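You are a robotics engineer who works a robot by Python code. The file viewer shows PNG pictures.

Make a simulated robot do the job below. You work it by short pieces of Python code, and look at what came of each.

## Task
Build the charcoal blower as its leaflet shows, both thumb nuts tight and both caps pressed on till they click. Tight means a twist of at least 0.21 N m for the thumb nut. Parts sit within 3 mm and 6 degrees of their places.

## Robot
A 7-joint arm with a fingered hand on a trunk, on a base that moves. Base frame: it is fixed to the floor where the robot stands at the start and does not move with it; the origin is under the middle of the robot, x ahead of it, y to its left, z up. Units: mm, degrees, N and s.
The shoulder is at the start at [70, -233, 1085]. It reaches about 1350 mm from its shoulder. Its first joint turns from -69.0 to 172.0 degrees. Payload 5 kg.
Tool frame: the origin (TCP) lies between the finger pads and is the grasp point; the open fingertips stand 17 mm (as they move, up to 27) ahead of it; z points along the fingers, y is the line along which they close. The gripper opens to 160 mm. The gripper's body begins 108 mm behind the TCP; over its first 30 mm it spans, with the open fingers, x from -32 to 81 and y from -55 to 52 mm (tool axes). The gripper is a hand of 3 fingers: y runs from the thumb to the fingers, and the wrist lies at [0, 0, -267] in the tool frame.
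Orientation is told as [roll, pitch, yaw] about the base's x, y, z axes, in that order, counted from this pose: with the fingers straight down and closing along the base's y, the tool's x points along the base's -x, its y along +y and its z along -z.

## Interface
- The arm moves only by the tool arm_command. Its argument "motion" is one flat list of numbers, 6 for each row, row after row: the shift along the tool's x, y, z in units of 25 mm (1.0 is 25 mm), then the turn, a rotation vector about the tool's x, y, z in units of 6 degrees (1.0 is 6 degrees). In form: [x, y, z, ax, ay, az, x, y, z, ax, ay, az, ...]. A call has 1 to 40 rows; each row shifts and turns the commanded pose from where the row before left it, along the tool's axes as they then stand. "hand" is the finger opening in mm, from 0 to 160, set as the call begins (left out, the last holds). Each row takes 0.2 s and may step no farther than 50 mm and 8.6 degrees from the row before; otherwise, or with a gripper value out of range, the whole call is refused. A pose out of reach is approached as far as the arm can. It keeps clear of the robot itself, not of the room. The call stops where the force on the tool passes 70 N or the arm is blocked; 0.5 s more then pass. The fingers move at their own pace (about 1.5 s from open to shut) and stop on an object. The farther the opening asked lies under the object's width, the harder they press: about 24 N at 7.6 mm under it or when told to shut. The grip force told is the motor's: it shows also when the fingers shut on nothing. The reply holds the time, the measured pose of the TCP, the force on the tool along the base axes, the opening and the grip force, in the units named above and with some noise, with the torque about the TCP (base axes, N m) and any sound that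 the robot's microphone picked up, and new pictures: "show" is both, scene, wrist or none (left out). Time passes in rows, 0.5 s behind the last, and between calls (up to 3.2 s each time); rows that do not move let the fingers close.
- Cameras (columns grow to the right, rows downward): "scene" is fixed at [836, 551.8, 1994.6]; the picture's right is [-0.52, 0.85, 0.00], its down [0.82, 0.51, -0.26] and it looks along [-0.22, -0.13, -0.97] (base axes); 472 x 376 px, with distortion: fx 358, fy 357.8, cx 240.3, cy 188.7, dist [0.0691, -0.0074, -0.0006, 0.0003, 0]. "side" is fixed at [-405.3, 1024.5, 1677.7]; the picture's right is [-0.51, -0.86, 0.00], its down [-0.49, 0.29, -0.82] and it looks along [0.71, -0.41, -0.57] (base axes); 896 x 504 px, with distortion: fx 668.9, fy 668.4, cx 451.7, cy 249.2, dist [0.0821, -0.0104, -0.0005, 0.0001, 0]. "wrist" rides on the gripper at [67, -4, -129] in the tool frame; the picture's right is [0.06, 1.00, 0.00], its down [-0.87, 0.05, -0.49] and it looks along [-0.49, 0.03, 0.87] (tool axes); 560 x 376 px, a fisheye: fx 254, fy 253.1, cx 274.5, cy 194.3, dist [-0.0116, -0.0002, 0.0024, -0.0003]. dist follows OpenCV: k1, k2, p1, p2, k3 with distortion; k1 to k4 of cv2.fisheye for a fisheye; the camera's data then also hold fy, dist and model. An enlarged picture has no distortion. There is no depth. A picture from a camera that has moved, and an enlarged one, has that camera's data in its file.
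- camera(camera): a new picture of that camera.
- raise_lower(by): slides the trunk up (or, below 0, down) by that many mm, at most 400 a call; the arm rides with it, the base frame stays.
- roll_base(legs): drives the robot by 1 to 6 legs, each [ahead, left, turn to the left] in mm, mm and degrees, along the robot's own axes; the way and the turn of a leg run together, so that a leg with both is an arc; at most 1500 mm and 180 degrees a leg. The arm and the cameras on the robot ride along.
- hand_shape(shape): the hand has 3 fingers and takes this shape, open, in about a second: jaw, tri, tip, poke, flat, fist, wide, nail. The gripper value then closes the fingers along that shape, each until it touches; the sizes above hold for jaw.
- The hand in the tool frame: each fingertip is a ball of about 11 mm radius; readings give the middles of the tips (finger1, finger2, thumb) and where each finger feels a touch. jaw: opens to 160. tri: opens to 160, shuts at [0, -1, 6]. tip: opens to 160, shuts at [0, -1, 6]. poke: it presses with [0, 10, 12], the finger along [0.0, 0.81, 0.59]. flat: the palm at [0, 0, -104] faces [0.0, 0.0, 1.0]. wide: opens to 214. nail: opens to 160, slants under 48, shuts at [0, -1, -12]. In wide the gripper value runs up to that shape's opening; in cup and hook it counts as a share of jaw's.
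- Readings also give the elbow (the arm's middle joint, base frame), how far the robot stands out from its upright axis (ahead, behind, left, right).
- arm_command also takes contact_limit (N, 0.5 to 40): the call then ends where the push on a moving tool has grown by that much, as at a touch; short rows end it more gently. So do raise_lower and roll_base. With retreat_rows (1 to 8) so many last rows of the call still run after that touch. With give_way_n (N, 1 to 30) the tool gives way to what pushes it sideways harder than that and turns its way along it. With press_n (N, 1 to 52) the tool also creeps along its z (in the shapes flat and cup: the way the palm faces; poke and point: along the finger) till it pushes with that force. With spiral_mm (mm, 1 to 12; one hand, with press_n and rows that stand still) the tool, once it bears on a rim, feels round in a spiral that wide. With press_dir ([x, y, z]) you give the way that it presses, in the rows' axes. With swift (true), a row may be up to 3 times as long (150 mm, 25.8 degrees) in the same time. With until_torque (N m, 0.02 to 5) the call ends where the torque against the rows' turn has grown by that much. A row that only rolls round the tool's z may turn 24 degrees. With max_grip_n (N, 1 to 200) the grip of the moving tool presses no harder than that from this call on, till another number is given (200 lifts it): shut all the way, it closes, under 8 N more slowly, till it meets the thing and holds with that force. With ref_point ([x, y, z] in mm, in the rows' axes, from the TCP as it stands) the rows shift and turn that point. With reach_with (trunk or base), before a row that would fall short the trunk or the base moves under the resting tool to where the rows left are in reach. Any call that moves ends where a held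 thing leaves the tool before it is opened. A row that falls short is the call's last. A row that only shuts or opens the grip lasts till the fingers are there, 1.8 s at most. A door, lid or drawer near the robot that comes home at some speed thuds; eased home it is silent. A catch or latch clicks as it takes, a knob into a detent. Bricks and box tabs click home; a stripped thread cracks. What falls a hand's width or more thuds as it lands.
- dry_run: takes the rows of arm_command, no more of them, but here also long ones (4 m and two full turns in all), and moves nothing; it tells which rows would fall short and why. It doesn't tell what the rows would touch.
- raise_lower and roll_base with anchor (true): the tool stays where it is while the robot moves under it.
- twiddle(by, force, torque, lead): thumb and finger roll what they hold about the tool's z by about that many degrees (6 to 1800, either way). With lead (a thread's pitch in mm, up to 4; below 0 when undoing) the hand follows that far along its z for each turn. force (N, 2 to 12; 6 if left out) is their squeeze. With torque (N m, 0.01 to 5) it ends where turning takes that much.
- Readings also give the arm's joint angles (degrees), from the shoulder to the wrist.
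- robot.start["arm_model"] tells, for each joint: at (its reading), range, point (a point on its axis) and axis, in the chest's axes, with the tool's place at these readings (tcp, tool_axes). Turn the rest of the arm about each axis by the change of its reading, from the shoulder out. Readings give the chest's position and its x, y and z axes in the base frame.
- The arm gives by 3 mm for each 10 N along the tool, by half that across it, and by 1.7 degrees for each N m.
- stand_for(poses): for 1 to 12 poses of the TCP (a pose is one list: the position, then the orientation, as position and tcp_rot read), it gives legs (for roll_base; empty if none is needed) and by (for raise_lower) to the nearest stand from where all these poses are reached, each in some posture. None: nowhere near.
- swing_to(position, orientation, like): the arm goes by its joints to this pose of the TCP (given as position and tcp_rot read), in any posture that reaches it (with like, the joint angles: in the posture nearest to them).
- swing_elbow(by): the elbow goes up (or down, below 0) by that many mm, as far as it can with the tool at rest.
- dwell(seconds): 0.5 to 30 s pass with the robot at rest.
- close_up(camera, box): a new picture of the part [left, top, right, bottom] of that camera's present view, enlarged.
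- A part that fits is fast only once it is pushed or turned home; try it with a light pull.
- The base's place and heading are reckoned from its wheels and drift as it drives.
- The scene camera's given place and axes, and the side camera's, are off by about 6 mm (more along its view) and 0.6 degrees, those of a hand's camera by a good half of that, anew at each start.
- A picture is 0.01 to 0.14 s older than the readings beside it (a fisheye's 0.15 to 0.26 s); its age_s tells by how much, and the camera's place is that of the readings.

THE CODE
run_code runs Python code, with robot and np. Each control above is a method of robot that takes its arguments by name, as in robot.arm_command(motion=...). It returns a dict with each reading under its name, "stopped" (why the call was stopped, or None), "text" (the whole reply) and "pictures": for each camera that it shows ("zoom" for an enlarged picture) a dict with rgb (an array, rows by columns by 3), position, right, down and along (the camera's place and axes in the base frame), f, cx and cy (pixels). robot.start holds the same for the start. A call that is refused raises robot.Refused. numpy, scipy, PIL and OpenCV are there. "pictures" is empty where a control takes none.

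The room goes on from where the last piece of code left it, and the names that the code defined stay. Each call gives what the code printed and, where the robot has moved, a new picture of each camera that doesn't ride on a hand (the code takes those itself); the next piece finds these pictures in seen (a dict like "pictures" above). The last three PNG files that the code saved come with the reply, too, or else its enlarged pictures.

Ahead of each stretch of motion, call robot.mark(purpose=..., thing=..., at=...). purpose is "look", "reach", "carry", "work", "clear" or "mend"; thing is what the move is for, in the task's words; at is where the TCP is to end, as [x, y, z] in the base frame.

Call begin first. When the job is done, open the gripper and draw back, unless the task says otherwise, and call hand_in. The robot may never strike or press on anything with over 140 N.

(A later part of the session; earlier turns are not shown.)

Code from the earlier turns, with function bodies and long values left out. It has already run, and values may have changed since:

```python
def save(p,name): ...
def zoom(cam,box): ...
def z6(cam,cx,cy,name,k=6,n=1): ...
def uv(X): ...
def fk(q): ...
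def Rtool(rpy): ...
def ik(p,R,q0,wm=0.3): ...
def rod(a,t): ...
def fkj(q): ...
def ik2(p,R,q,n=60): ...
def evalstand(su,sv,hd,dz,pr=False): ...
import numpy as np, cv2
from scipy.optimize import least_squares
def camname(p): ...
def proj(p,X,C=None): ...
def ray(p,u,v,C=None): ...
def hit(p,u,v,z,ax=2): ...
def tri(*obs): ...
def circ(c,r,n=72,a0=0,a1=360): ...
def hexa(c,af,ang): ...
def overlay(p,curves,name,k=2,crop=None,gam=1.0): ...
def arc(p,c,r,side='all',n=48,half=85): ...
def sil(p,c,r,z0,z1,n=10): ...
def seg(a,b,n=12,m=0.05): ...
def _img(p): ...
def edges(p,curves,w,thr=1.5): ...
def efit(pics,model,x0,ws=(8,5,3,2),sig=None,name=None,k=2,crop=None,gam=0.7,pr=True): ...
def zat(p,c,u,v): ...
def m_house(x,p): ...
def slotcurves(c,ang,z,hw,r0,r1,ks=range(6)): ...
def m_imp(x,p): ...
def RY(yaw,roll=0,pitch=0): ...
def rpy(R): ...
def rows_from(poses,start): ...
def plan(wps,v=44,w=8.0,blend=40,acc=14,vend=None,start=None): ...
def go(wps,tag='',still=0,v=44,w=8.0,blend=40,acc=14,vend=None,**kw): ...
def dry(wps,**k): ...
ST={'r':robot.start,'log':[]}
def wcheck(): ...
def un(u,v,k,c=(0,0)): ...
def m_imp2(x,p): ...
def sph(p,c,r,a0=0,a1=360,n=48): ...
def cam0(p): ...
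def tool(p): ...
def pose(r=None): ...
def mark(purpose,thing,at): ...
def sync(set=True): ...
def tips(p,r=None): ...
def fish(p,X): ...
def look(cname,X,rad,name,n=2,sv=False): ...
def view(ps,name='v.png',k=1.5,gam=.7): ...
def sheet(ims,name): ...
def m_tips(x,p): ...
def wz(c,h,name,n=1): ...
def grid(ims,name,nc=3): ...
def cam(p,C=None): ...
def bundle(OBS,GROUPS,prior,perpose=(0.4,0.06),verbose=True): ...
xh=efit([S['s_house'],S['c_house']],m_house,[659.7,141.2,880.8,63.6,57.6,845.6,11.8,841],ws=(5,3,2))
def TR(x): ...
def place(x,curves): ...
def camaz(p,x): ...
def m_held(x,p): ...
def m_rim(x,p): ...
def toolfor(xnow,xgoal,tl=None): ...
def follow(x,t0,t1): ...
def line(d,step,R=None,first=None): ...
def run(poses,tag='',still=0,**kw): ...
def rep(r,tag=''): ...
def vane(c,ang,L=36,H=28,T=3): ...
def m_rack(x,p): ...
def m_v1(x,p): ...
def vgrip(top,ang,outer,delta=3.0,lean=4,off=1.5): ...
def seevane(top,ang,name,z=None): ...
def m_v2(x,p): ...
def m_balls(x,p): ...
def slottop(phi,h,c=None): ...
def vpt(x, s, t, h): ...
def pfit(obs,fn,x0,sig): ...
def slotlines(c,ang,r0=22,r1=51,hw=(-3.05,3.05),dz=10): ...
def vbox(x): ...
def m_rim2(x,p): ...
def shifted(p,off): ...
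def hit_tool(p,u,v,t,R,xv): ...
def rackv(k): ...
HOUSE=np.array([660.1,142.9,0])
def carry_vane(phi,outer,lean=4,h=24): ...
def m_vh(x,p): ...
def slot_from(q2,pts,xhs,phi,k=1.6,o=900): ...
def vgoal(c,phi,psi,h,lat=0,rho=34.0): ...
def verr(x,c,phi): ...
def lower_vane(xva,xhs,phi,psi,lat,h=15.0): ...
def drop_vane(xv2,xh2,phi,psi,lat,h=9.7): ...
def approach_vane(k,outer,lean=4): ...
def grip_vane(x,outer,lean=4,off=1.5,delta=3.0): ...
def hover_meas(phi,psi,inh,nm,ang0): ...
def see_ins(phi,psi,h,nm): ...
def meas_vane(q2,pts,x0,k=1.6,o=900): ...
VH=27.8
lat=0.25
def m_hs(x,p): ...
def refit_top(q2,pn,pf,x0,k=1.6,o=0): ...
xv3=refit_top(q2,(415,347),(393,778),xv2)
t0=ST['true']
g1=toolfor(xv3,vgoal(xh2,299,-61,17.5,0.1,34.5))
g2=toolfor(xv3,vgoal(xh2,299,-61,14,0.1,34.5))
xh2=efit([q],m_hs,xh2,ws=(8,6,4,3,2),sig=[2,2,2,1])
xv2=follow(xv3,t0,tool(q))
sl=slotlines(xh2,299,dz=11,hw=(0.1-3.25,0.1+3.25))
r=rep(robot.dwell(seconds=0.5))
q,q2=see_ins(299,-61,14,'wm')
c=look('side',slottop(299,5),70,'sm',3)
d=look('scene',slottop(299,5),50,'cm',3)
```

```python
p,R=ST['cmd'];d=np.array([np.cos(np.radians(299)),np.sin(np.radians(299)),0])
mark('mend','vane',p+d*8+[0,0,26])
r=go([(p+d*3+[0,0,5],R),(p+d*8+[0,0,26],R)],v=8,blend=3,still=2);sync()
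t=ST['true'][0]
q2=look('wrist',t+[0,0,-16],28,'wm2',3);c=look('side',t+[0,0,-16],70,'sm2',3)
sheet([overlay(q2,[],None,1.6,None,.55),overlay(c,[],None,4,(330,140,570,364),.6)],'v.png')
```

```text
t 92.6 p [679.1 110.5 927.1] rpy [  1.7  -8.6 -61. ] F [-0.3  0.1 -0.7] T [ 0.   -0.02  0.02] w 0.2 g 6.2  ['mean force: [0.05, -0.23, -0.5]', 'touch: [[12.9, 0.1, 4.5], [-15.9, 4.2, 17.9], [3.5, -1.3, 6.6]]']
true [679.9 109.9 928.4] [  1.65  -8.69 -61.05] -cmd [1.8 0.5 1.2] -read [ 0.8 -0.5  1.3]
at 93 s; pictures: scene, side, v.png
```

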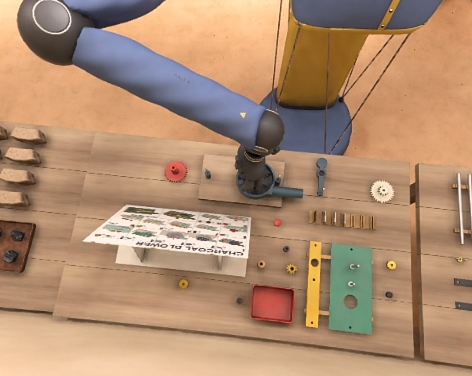

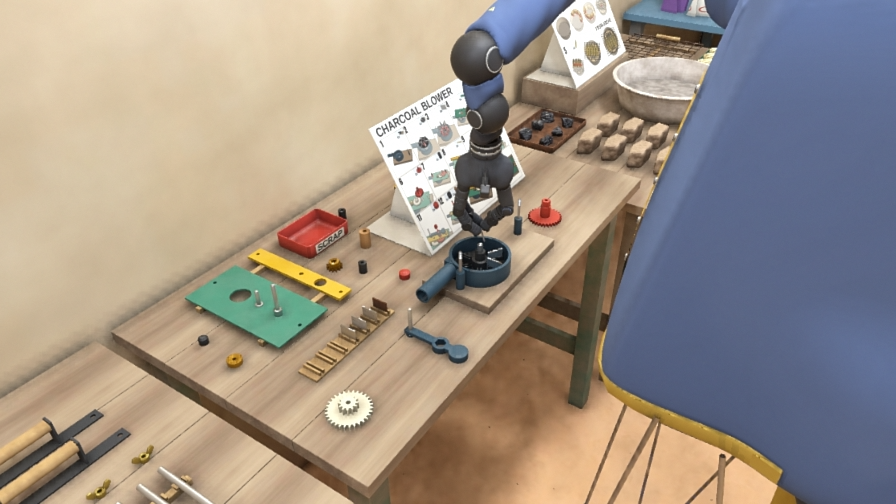

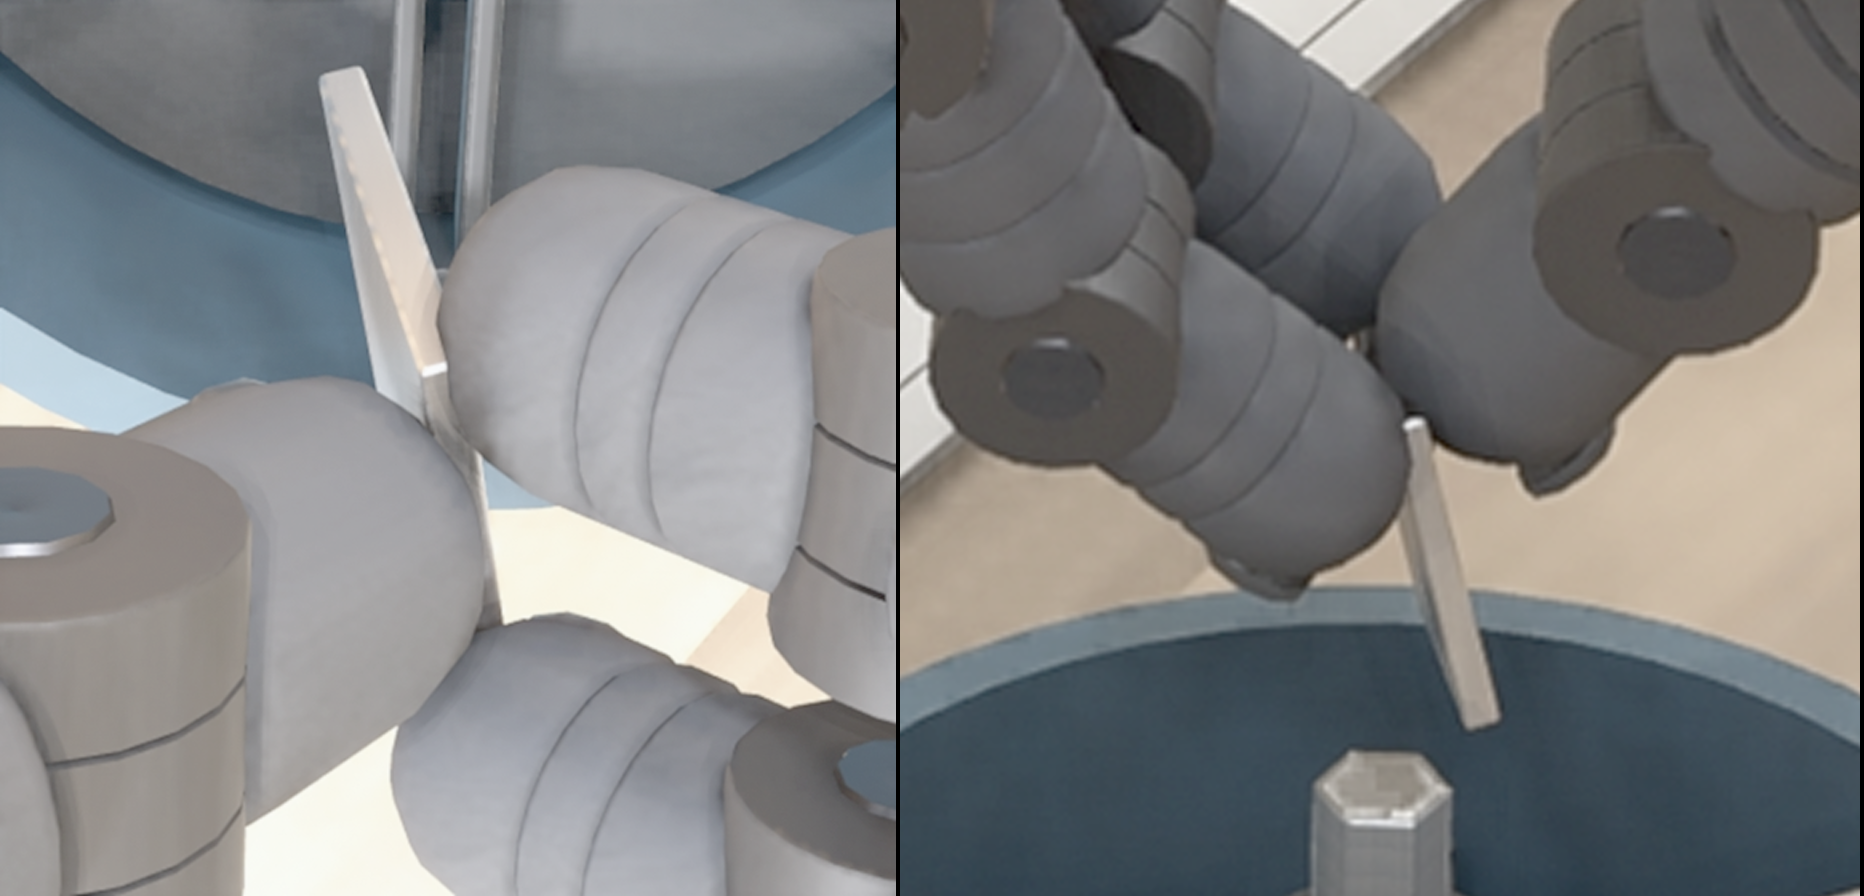

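```python
q=look('wrist',np.r_[HOUSE[:2],875],74,'wm2a')
xh2=efit([q],m_hs,[*HOUSE[:2]+[0,1.5],849.3,-1.8],ws=(10,6,4,3,2),sig=[3,3,3,1])
HF=np.array([659.5,141.2,849.27]);cs=shifted(c,xh2[:3]-HF)
def ldist(p,A,B,u_):
    a,b=proj(p,[A,B]);t=(b-a)/np.linalg.norm(b-a);return (np.array(u_)-a)@[-t[1],t[0]]
W=lambda a:un(*a,1.6);Sd=lambda a:un(a[0]-900,a[1],4,(330,140))
def f(x,full=False):
    V=lambda *k:vpt(x[:6],*k);c2=shifted(cs,x[6:9])
    r=list((proj(q2,V(1,-1,0))[0]-W((422,372)))*.7)+list((proj(q2,V(1,-1,VH))[0]-W((319,77)))*.7)+list((proj(q2,V(1,1,VH))[0]-W((359,65)))*.7)
    r+=[ldist(q2,V(1,-1,VH),V(-1,-1,VH),W((375,388))),ldist(q2,V(1,1,VH),V(1,1,0),W((441,272))),ldist(q2,V(1,1,0),V(-1,1,0),W((481,455))),ldist(q2,V(1,1,0),V(-1,1,0),W((504,620)))]
    r+=list((proj(c2,V(1,-1,0))[0]-Sd((1424,420)))*2)+list((proj(c2,V(1,-1,VH))[0]-Sd((1502,719)))*2)+list((proj(c2,V(1,1,VH))[0]-Sd((1467,729)))*2)+[2*ldist(c2,V(1,1,VH),V(-1,1,VH),Sd((1412,585)))]
    return np.r_[r,x[6:9]/.5]
t,R=tool(q2)
s=least_squares(f,np.r_[t+[2,-3,-10],-55,12,12,0,0,0]);xv4=s.x[:6];print(s.x.round(2),s.fun.round(1))
a_,A_=TR(xv4);print('in tool',((a_-t)@R).round(1));
for k in[(1,0,0),(-1,0,0),(1,0,VH),(-1,0,VH)]:print(k,((vpt(xv4,*k)-t)@R).round(1))
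for tp in ST['r']['touch']: print('touch in vane',((t+R@tp-a_)@A_).round(1))
ST['true']=tool(q2)
g=toolfor(xv4,vgoal(xh2,299,-61,8,0.1,34.8));print(g[0],rpy(g[1]))
dd=np.array([np.cos(np.radians(299)),np.sin(np.radians(299)),0]);nn=np.array([-dd[1],dd[0],0])
for nm,tp in[('f1',[14.2,8.3,5.1]),('f2',[-15.1,7,5.5]),('th',[.3,-10.3,4.8]),('f1 knuckle',[15,29,-11]),('f2 knuckle',[-15,29,-11]),('th kn',[0,-23,-17]),('f1 nail',[21,8,16]),('f1 nailb',[21,18,10]),('f2 nail',[-21,7,16]),('f2 nailb',[-21,17,10]),('th nail',[0,-20,15])]:
    X=g[0]+g[1]@tp-xh2[:3];print(nm,'rad %.1f lat %.1f h %.1f r %.1f'%(X@dd,X@nn,X[2],np.hypot(*X[:2])))
sheet([overlay(q2,vbox(xv4),None,1.6,None,.55),overlay(shifted(cs,s.x[6:9]),vbox(xv4),None,4,(330,140,570,364),.6)],'v.png')
```

```text
fit [660.15 143.71 849.48  -1.71] n 238 med 0.25 inl 0.98
[682.43 108.54 918.43 -49.21   4.56  20.58   0.2    0.16  -0.03] [ 0.  -0.2 -0.3 -0.6  0.9  0.1  0.6 -2.2  0.8  0.4 -0.8 -0.3 -0.7  0.7  0.3  0.1 -1.2  0.4  0.3 -0.1]
in tool [-0.9  1.2 10.2]
(1, 0, 0) [14.1 -1.1  3. ]
(-1, 0, 0) [-15.9   3.6  17.5]
(1, 0, 27.8) [24.6 -9.3 27.4]
(-1, 0, 27.8) [-5.5 -4.6 41.9]
touch in vane [-15.    1.2  -0.5]
touch in vane [17.1  0.7 -0.2]
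touch in vane [-5.9 -2.1  0.8]
[671.80378556 116.54509664 893.56148359] [ 18.47951954 -22.17219596 -76.55961209]
f1 rad 20.1 lat 9.5 h 36.7 r 22.2
f2 rad 46.2 lat 1.0 h 47.0 r 46.2
th rad 29.8 lat -11.6 h 36.7 r 32.0
f1 knuckle rad 15.3 lat 25.9 h 56.6 r 30.1
f2 knuckle rad 42.1 lat 18.4 h 67.9 r 45.9
th kn rad 18.9 lat -28.3 h 52.3 r 34.0
f1 nail rad 18.7 lat 13.1 h 24.5 r 22.8
f1 nailb rad 17.5 lat 21.4 h 32.7 r 27.6
f2 nail rad 56.0 lat 1.8 h 40.0 r 56.0
f2 nailb rad 54.8 lat 10.0 h 48.2 r 55.7
th nail rad 33.1 lat -18.8 h 25.0 r 38.0
at 93 s; pictures: v.png
```

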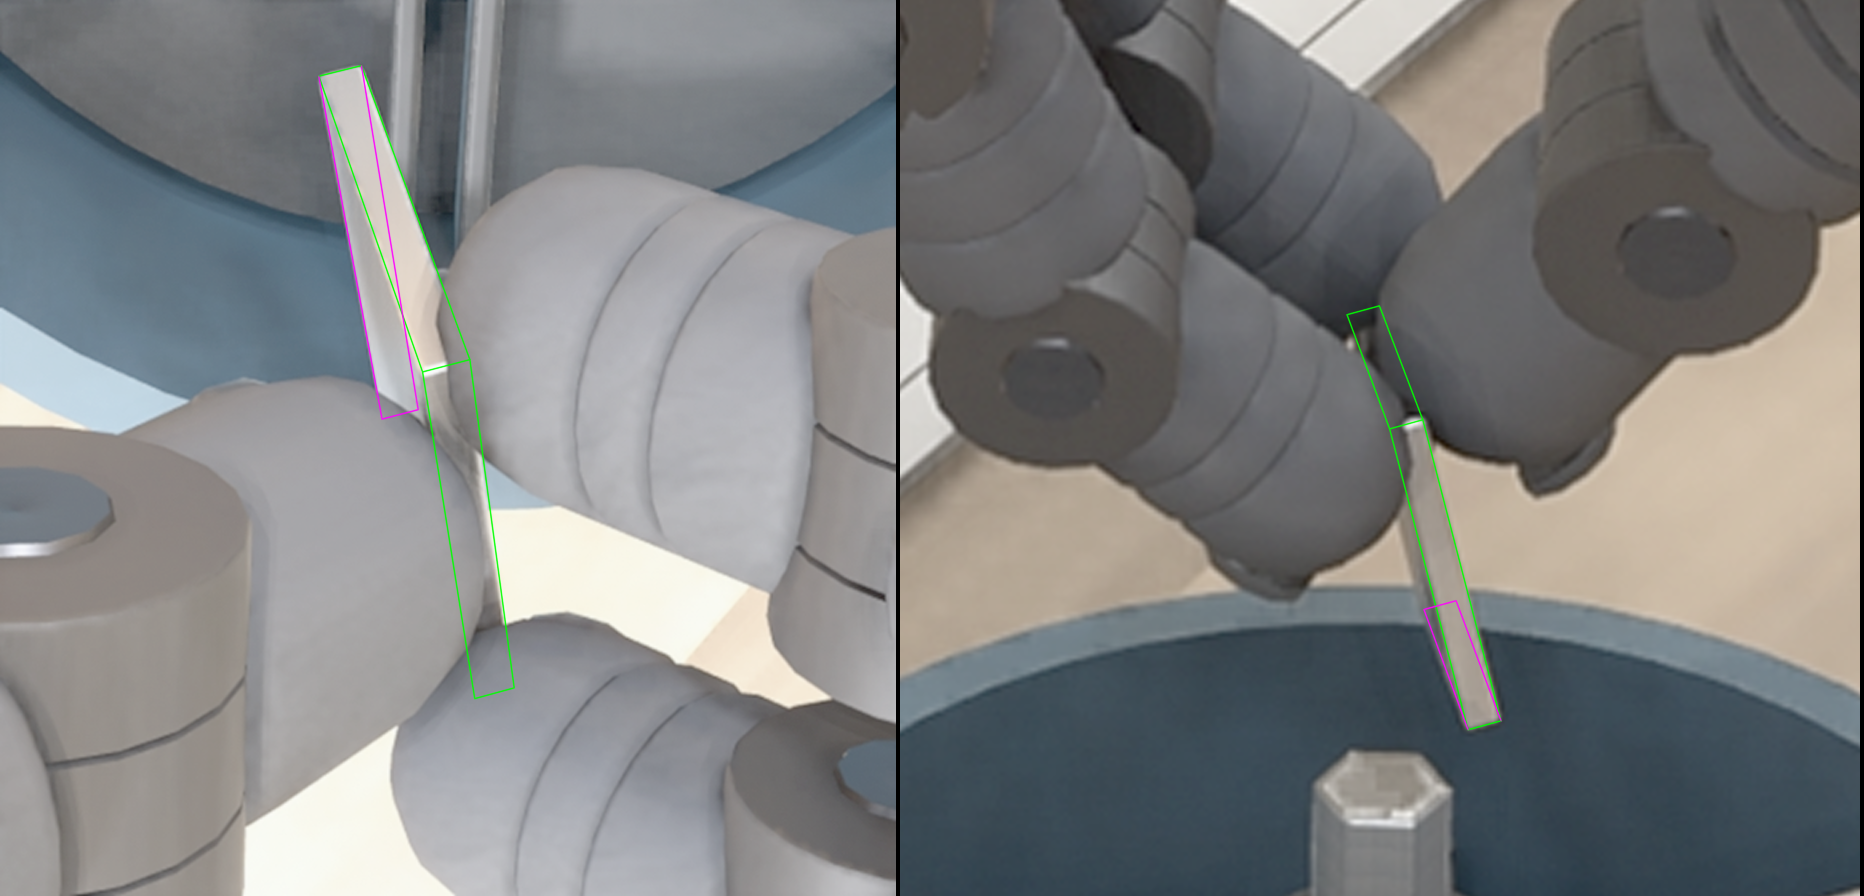

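```python
ST['cmd']=ST['true']=tool(q2);t0=ST['true']
def vpath(x0,x1,n,t0):
    x0=np.array(x0,float);x1=np.array(x1,float);ss=(1-np.cos(np.linspace(0,np.pi,n+1)[1:]))/2
    return [toolfor(x0,x0+(x1-x0)*s,t0) for s in ss]
xg=vgoal(xh2,299,-61,26,0.1,35.2)
ps=vpath(xv4,xg,9,t0);print(robot.dry_run(motion=rows_from(ps,ST['cmd']))['text'])
mark('mend','vane',ps[-1][0])
r=run(ps,still=2);sync()
q=look('wrist',np.r_[HOUSE[:2],875],74,'wn');xv5=follow(xv4,t0,tool(q))
q2=look('wrist',xv5[:3]+[0,0,-16],30,'wn2',3);c=look('side',xv5[:3]+[0,0,-16],70,'sn2',3);d_=look('scene',xv5[:3]+[0,0,-16],40,'cn2',3)
xh2=efit([q],m_hs,xh2,ws=(10,6,4,3,2),sig=[3,3,3,1]);verr(xv5,xh2,299)
sl=slotlines(xh2,299,dz=11,hw=(0.1-3.25,0.1+3.25));cs=shifted(c,xh2[:3]-HF);ds=shifted(d_,xh2[:3]-HF)
sheet([overlay(q2,vbox(xv5)+sl,None,1.6,None,.55),overlay(cs,vbox(xv5),None,4,(330,140,570,364),.6)],'v.png')
sheet([overlay(q,m_hs(xh2,q),None,1.6,None,.55),overlay(ds,vbox(xv5),None,2.2,None,.55)],'o1.png')
```

```text
every row is in reach
fingertips at the last pose, as now bent (base frame): [[554.0, 408.0, 903.0], [570.0, 385.0, 913.0], [549.0, 384.0, 904.0]]
 t 95.1 p [674.7 114.  911.5] rpy [ 16.2 -20.4 -73.9] F [-0.  -1.  -0.3] T [-0.01  0.04 -0.01] w 0.2 g 6.0  ['mean force: [-0.08, 0.74, -0.25]', 'touch: [[12.8, -0.2, 4.2], [-15.8, 4.5, 18.1], [2.7, -0.9, 7.2]]']
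true [673.8 113.2 911.3] [ 16.26 -20.58 -74.03] -cmd [ 1.8 -3.  -0.3] -read [-0.9 -0.8 -0.2]
fit [658.63 143.71 848.8   -1.79] n 179 med 0.26 inl 0.89
 bottom end: radial 21.25 lateral 0.16 h 26.74
 bottom end: radial 54.91 lateral 1.15 h 25.52
at 95 s; pictures: scene, side, v.png, o1.png
```

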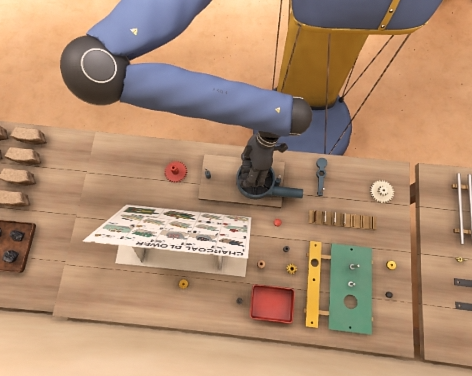

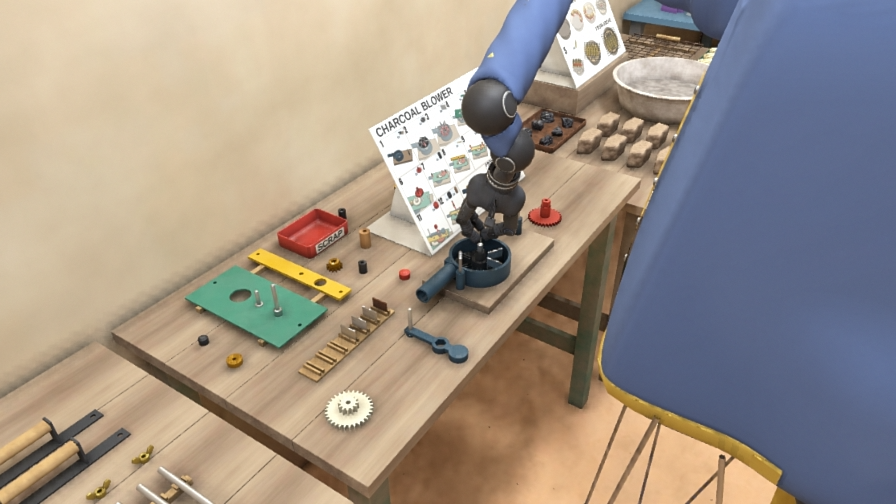

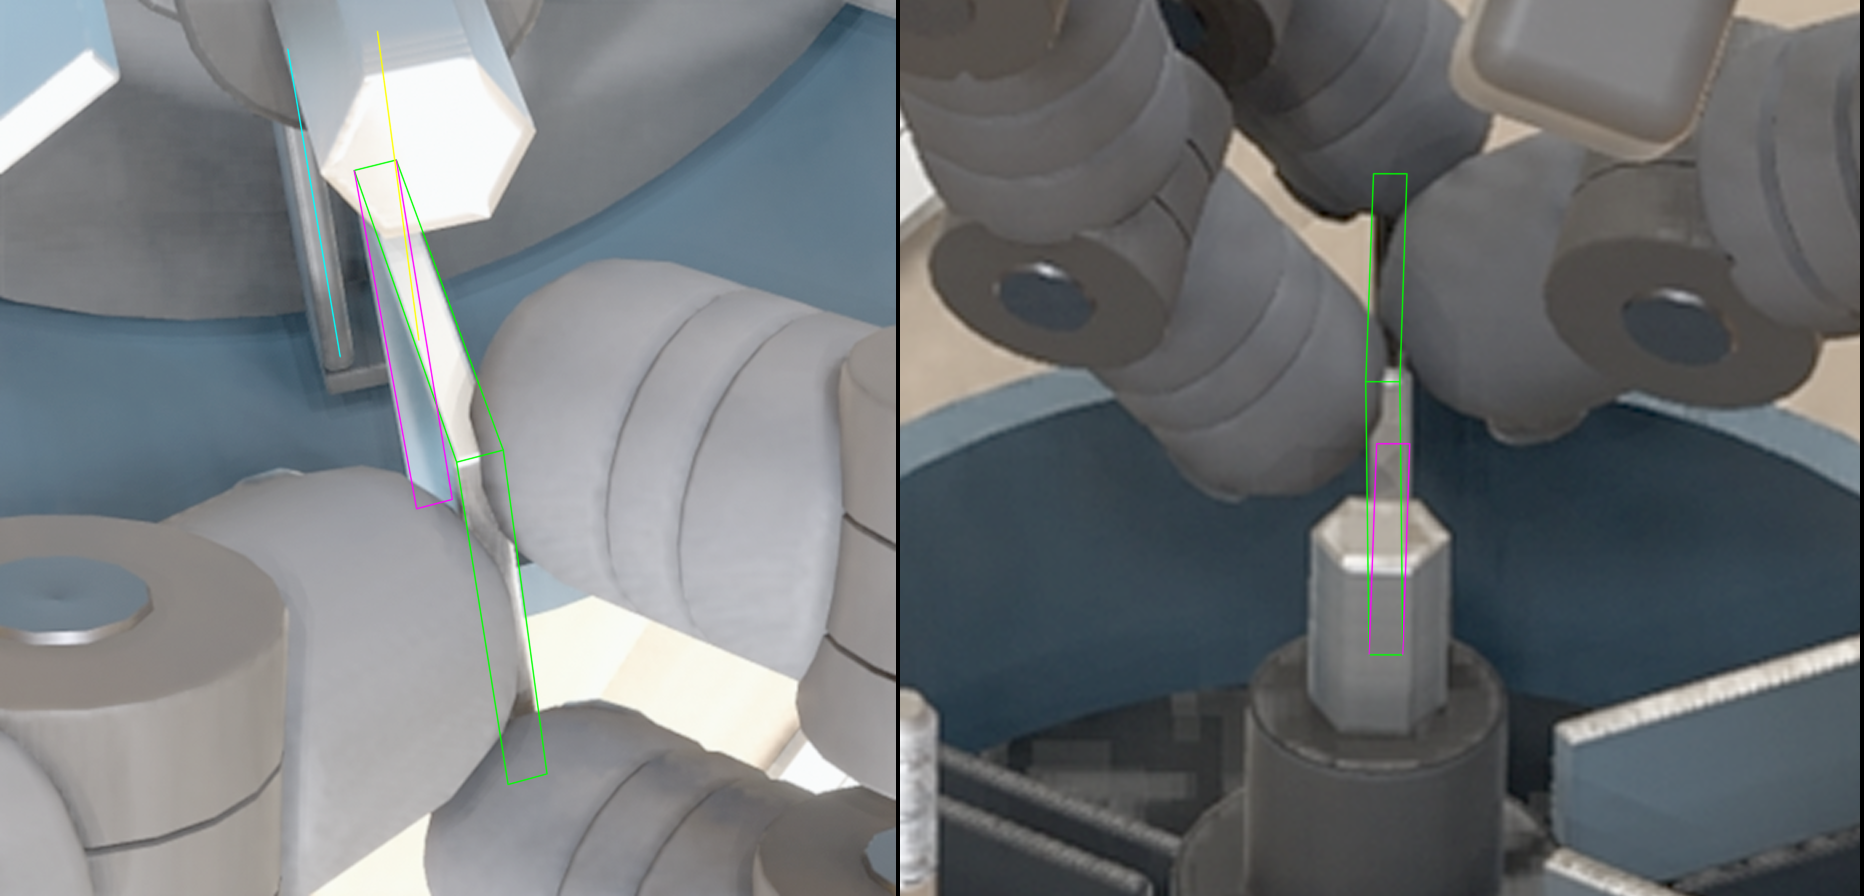

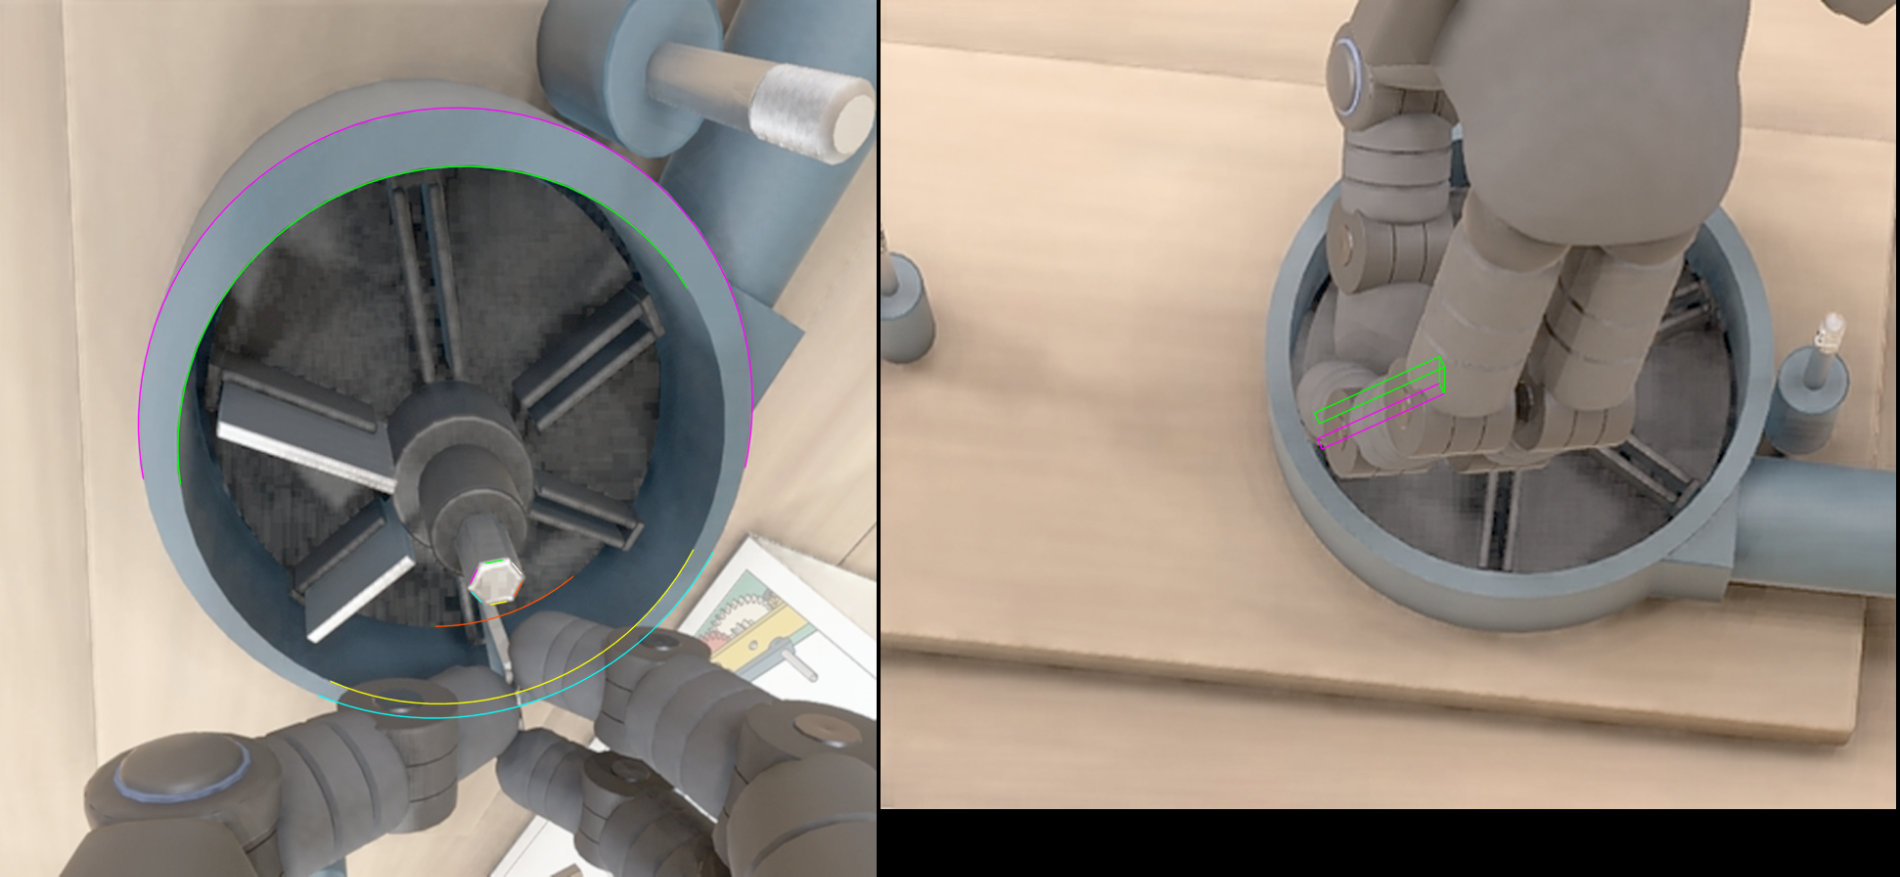

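```python
print(ST['r']['joint angles'],ST['r']['text'][-400:])
r=rep(robot.dwell(seconds=0.8));print(r['joint angles']);cmd_keep=ps[-1];print(cmd_keep[0],rpy(cmd_keep[1]));t1=tool(q);sync();print(cam(ST['w'])[0])
```

```text
[93.7, 40.4, -124.8, 135.3, -84.2, -40.0, 173.5] ngles: [93.7, 40.4, -124.8, 135.3, -84.2, -40.0, 173.5]
elbow: [653.3, 128.1, 1422.5]
joints allow a turn about the tool's z of: [0.0, -340.0]
trunk travel left (down, up): [-805.0, 135.0]
robot x, y, heading: [-74.7, 387.4, 28.2]
stands out: [615.0, 280.0, 280.0, 676.0]
chest position: [-69.8, 387.5, 1417.5]
chest axes: [[0.8812, 0.4728, -0.004], [-0.4728, 0.8812, 0.0041], [0.0055, -0.0017, 1.0]]
 t 95.9 p [674.6 114.  911.5] rpy [ 16.2 -20.4 -73.9] F [ 0.6 -0.6 -0.2] T [ 0.01 -0.02  0.01] w 0.2 g 5.8  ['mean force: [0.15, -0.03, -0.18]', 'touch: [[13.6, 0.5, 3.5], [-16.8, 4.1, 17.7], [3.2, -0.4, 7.5]]']
[93.8, 40.4, -124.8, 135.3, -84.1, -40.0, 173.5]
[671.99770941 116.19524876 911.56148359] [ 18.47951954 -22.17219596 -76.55961209]
true [673.8 113.3 911.3] [ 16.25 -20.59 -74.02] -cmd [ 0.   0.1 -0. ] -read [-0.8 -0.8 -0.2]
[ 609.57755474  204.39315659 1003.6584009 ]
at 96 s; pictures: scene, side
```

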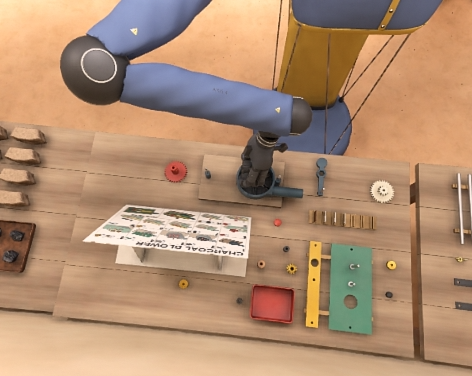

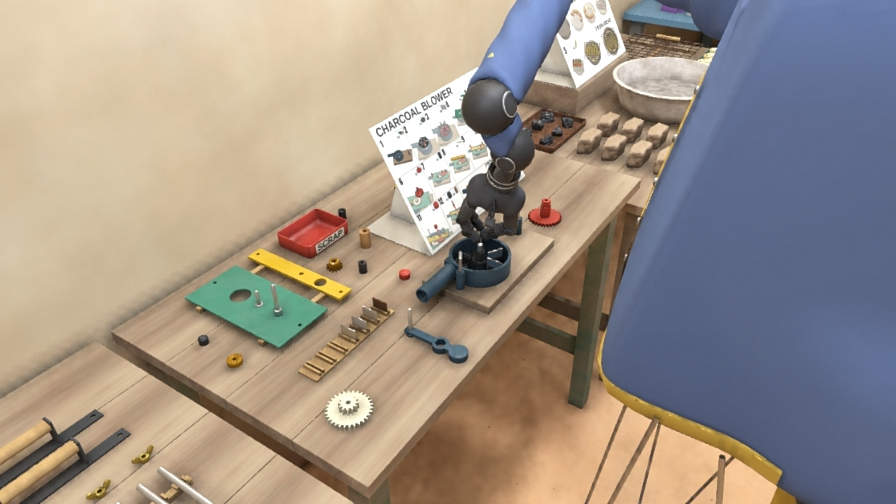

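```python
ST['cmd']=cmd_keep
n=22;ss=(1-np.cos(np.linspace(0,np.pi,n+1)[1:]))/2;hc=[659.9,142.8,849.3]
ps=[toolfor(xv4,vgoal(hc,299+120*s,-61+120*s,27+16*np.sin(np.pi*min(1,(i+1)/n))**.6,0.1,35.2),t0) for i,s in enumerate(ss)]
print(np.abs(np.array(rows_from(ps,ST['cmd'])).reshape(-1,6)[:,3:]).max()*6,max(np.linalg.norm(np.array(rows_from(ps,ST['cmd'])).reshape(-1,6)[:,3:],axis=1))*6)
print(robot.dry_run(motion=rows_from(ps,ST['cmd']))['text'])
```

```text
7.49976 8.538894431505755
every row is in reach
fingertips at the last pose, as now bent (base frame): [[525.0, 430.0, 906.0], [536.0, 456.0, 916.0], [548.0, 438.0, 907.0]]
at 96 s; pictures: scene, side
```

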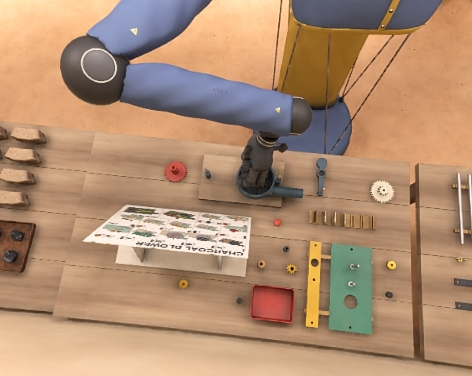

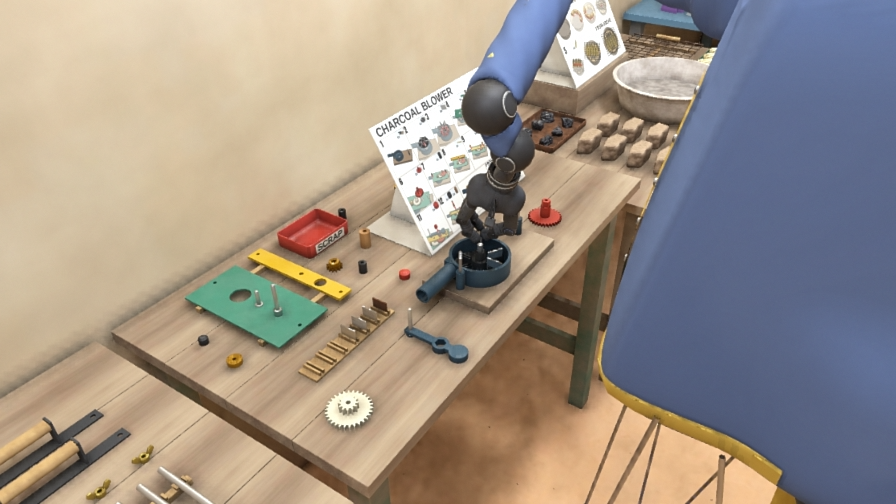

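```python
mark('mend','vane',ps[-1][0])
r=run(ps,still=3);print(r['joint angles'],ps[-1][0],rpy(ps[-1][1]));sync()
def relook(xprev,tprev,phi,xh0,lat=0.1):
    q=look('wrist',np.r_[HOUSE[:2],875],74,'wn');xv5=follow(xprev,tprev,tool(q))
    q2=look('wrist',xv5[:3]+[0,0,-18],32,'wn2',3);c=look('side',xv5[:3]+[0,0,-16],70,'sn2',3);d_=look('scene',xv5[:3]+[0,0,-16],40,'cn2',3)
    xh2=efit([q],m_hs,xh0,ws=(10,6,4,3,2),sig=[3,3,3,1]);verr(xv5,xh2,phi)
    sl=slotlines(xh2,phi,dz=11,hw=(lat-3.25,lat+3.25));cs=shifted(c,xh2[:3]-HF);ds=shifted(d_,xh2[:3]-HF)
    sheet([overlay(q2,vbox(xv5)+sl,None,1.6,None,.55),overlay(cs,vbox(xv5),None,4,(330,140,570,364),.6)],'v.png')
    sheet([overlay(q,m_hs(xh2,q),None,1.6,None,.55),overlay(ds,vbox(xv5)+sl,None,2.2,None,.55)],'o1.png')
    return q,q2,cs,ds,xh2,xv5
q,q2,cs,ds,xh2,xv5=relook(xv4,t0,59,[660,142.5,849.3,-1.5])
```

```text
t 101.0 p [678.  165.5 913.7] rpy [ 20.8 -21.1  44. ] F [ 0.5  0.1 -0.2] T [ 0.02 -0.02  0.02] w 0.2 g 6.1  ['mean force: [-0.32, -0.12, -0.04]']
[94.7, 66.0, -121.3, 124.1, -41.9, 3.0, 7.6] [677.80857147 166.81463827 912.38526341] [ 18.47951954 -22.17219596  43.44038791]
true [677.8 164.2 913.5] [ 20.66 -20.97  44.05] -cmd [-0.  -2.6  1.1] -read [-0.2 -1.3 -0.2]
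fit [659.89 141.99 849.1   -1.39] n 179 med 0.27 inl 0.91
 bottom end: radial 16.34 lateral 0.34 h 28.57
 bottom end: radial 50.03 lateral 1.18 h 28.22
at 101 s; pictures: scene, side, v.png, o1.png
```

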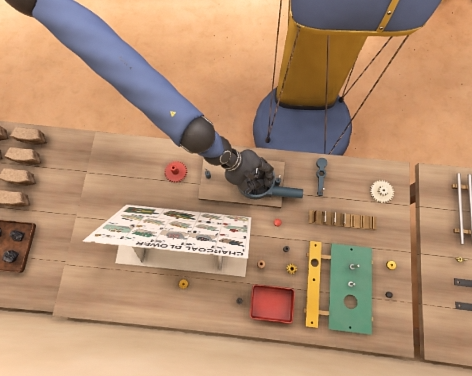

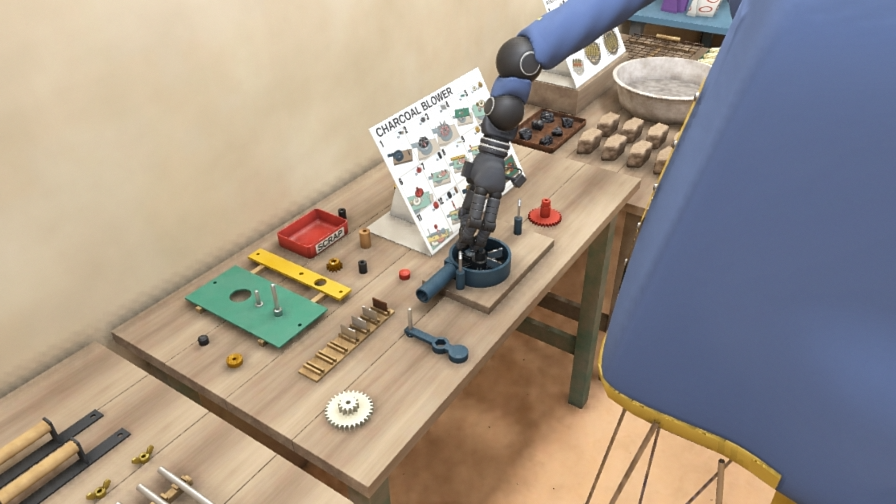

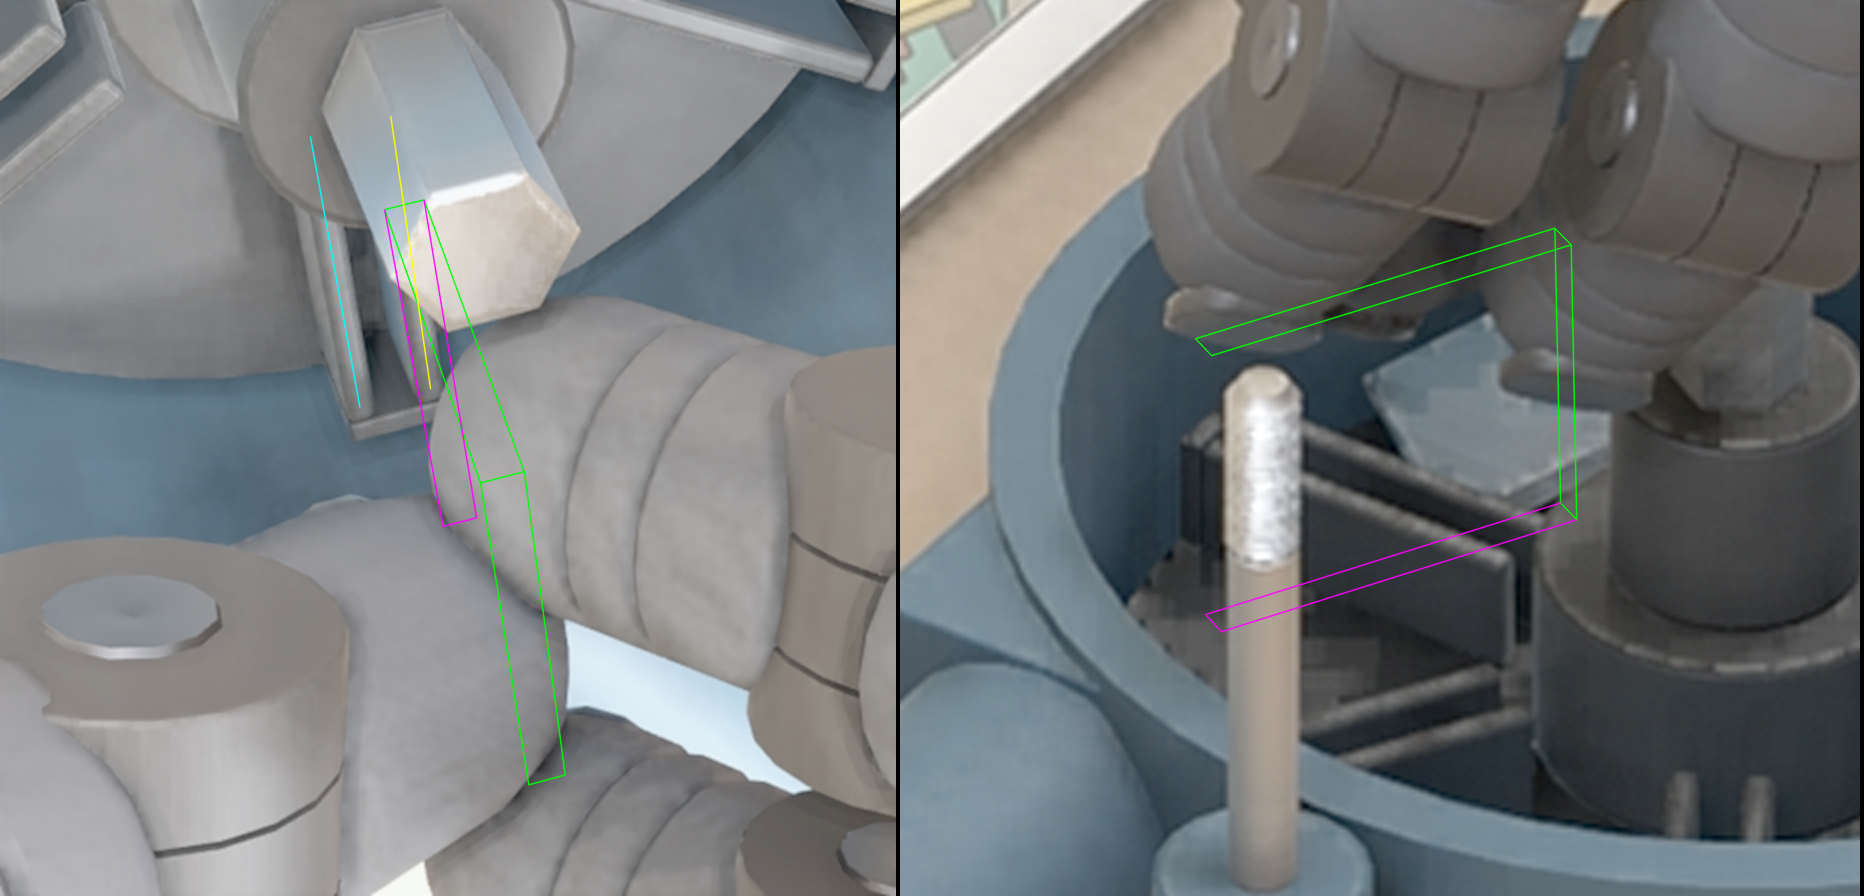

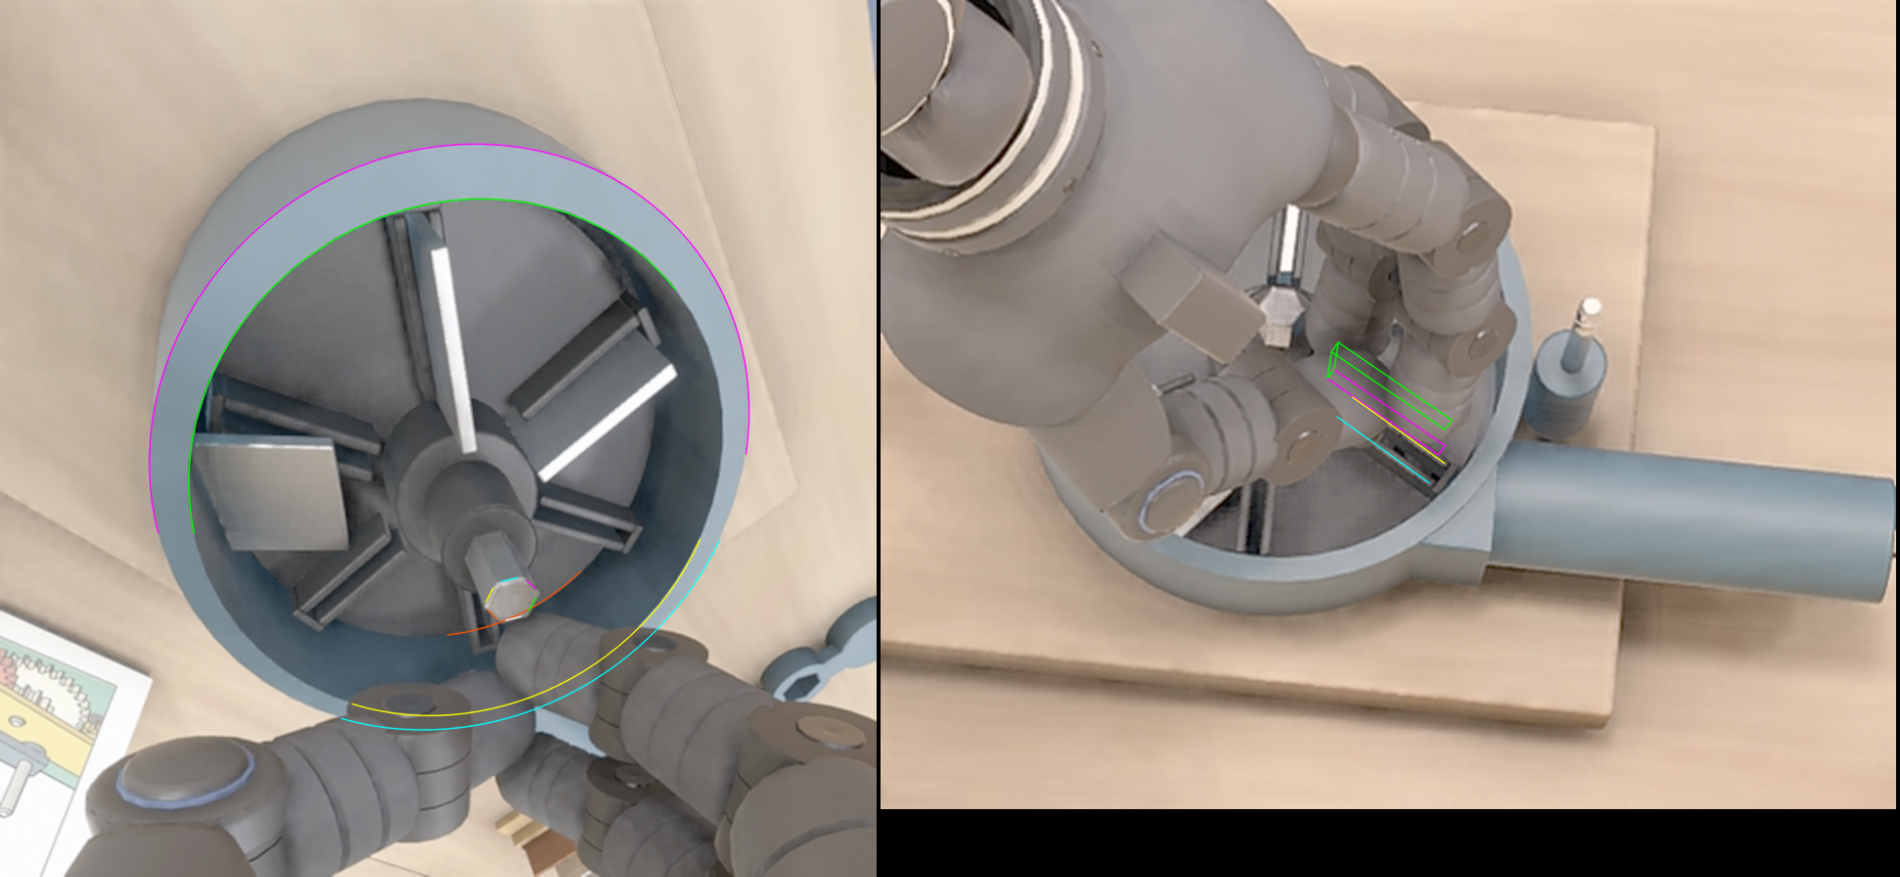

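```python
ctr=np.array([xh2[0]+38*np.cos(np.radians(322)),xh2[1]+38*np.sin(np.radians(322)),860])
qa=look('wrist',ctr,32,'wf',3);ca=look('side',ctr,70,'sf',3)
sheet([overlay(qa,[],None,1.6,None,.55),overlay(ca,[],None,5,(360,170,540,340),.6)],'v.png')
```

```text
at 101 s; pictures: v.png
```

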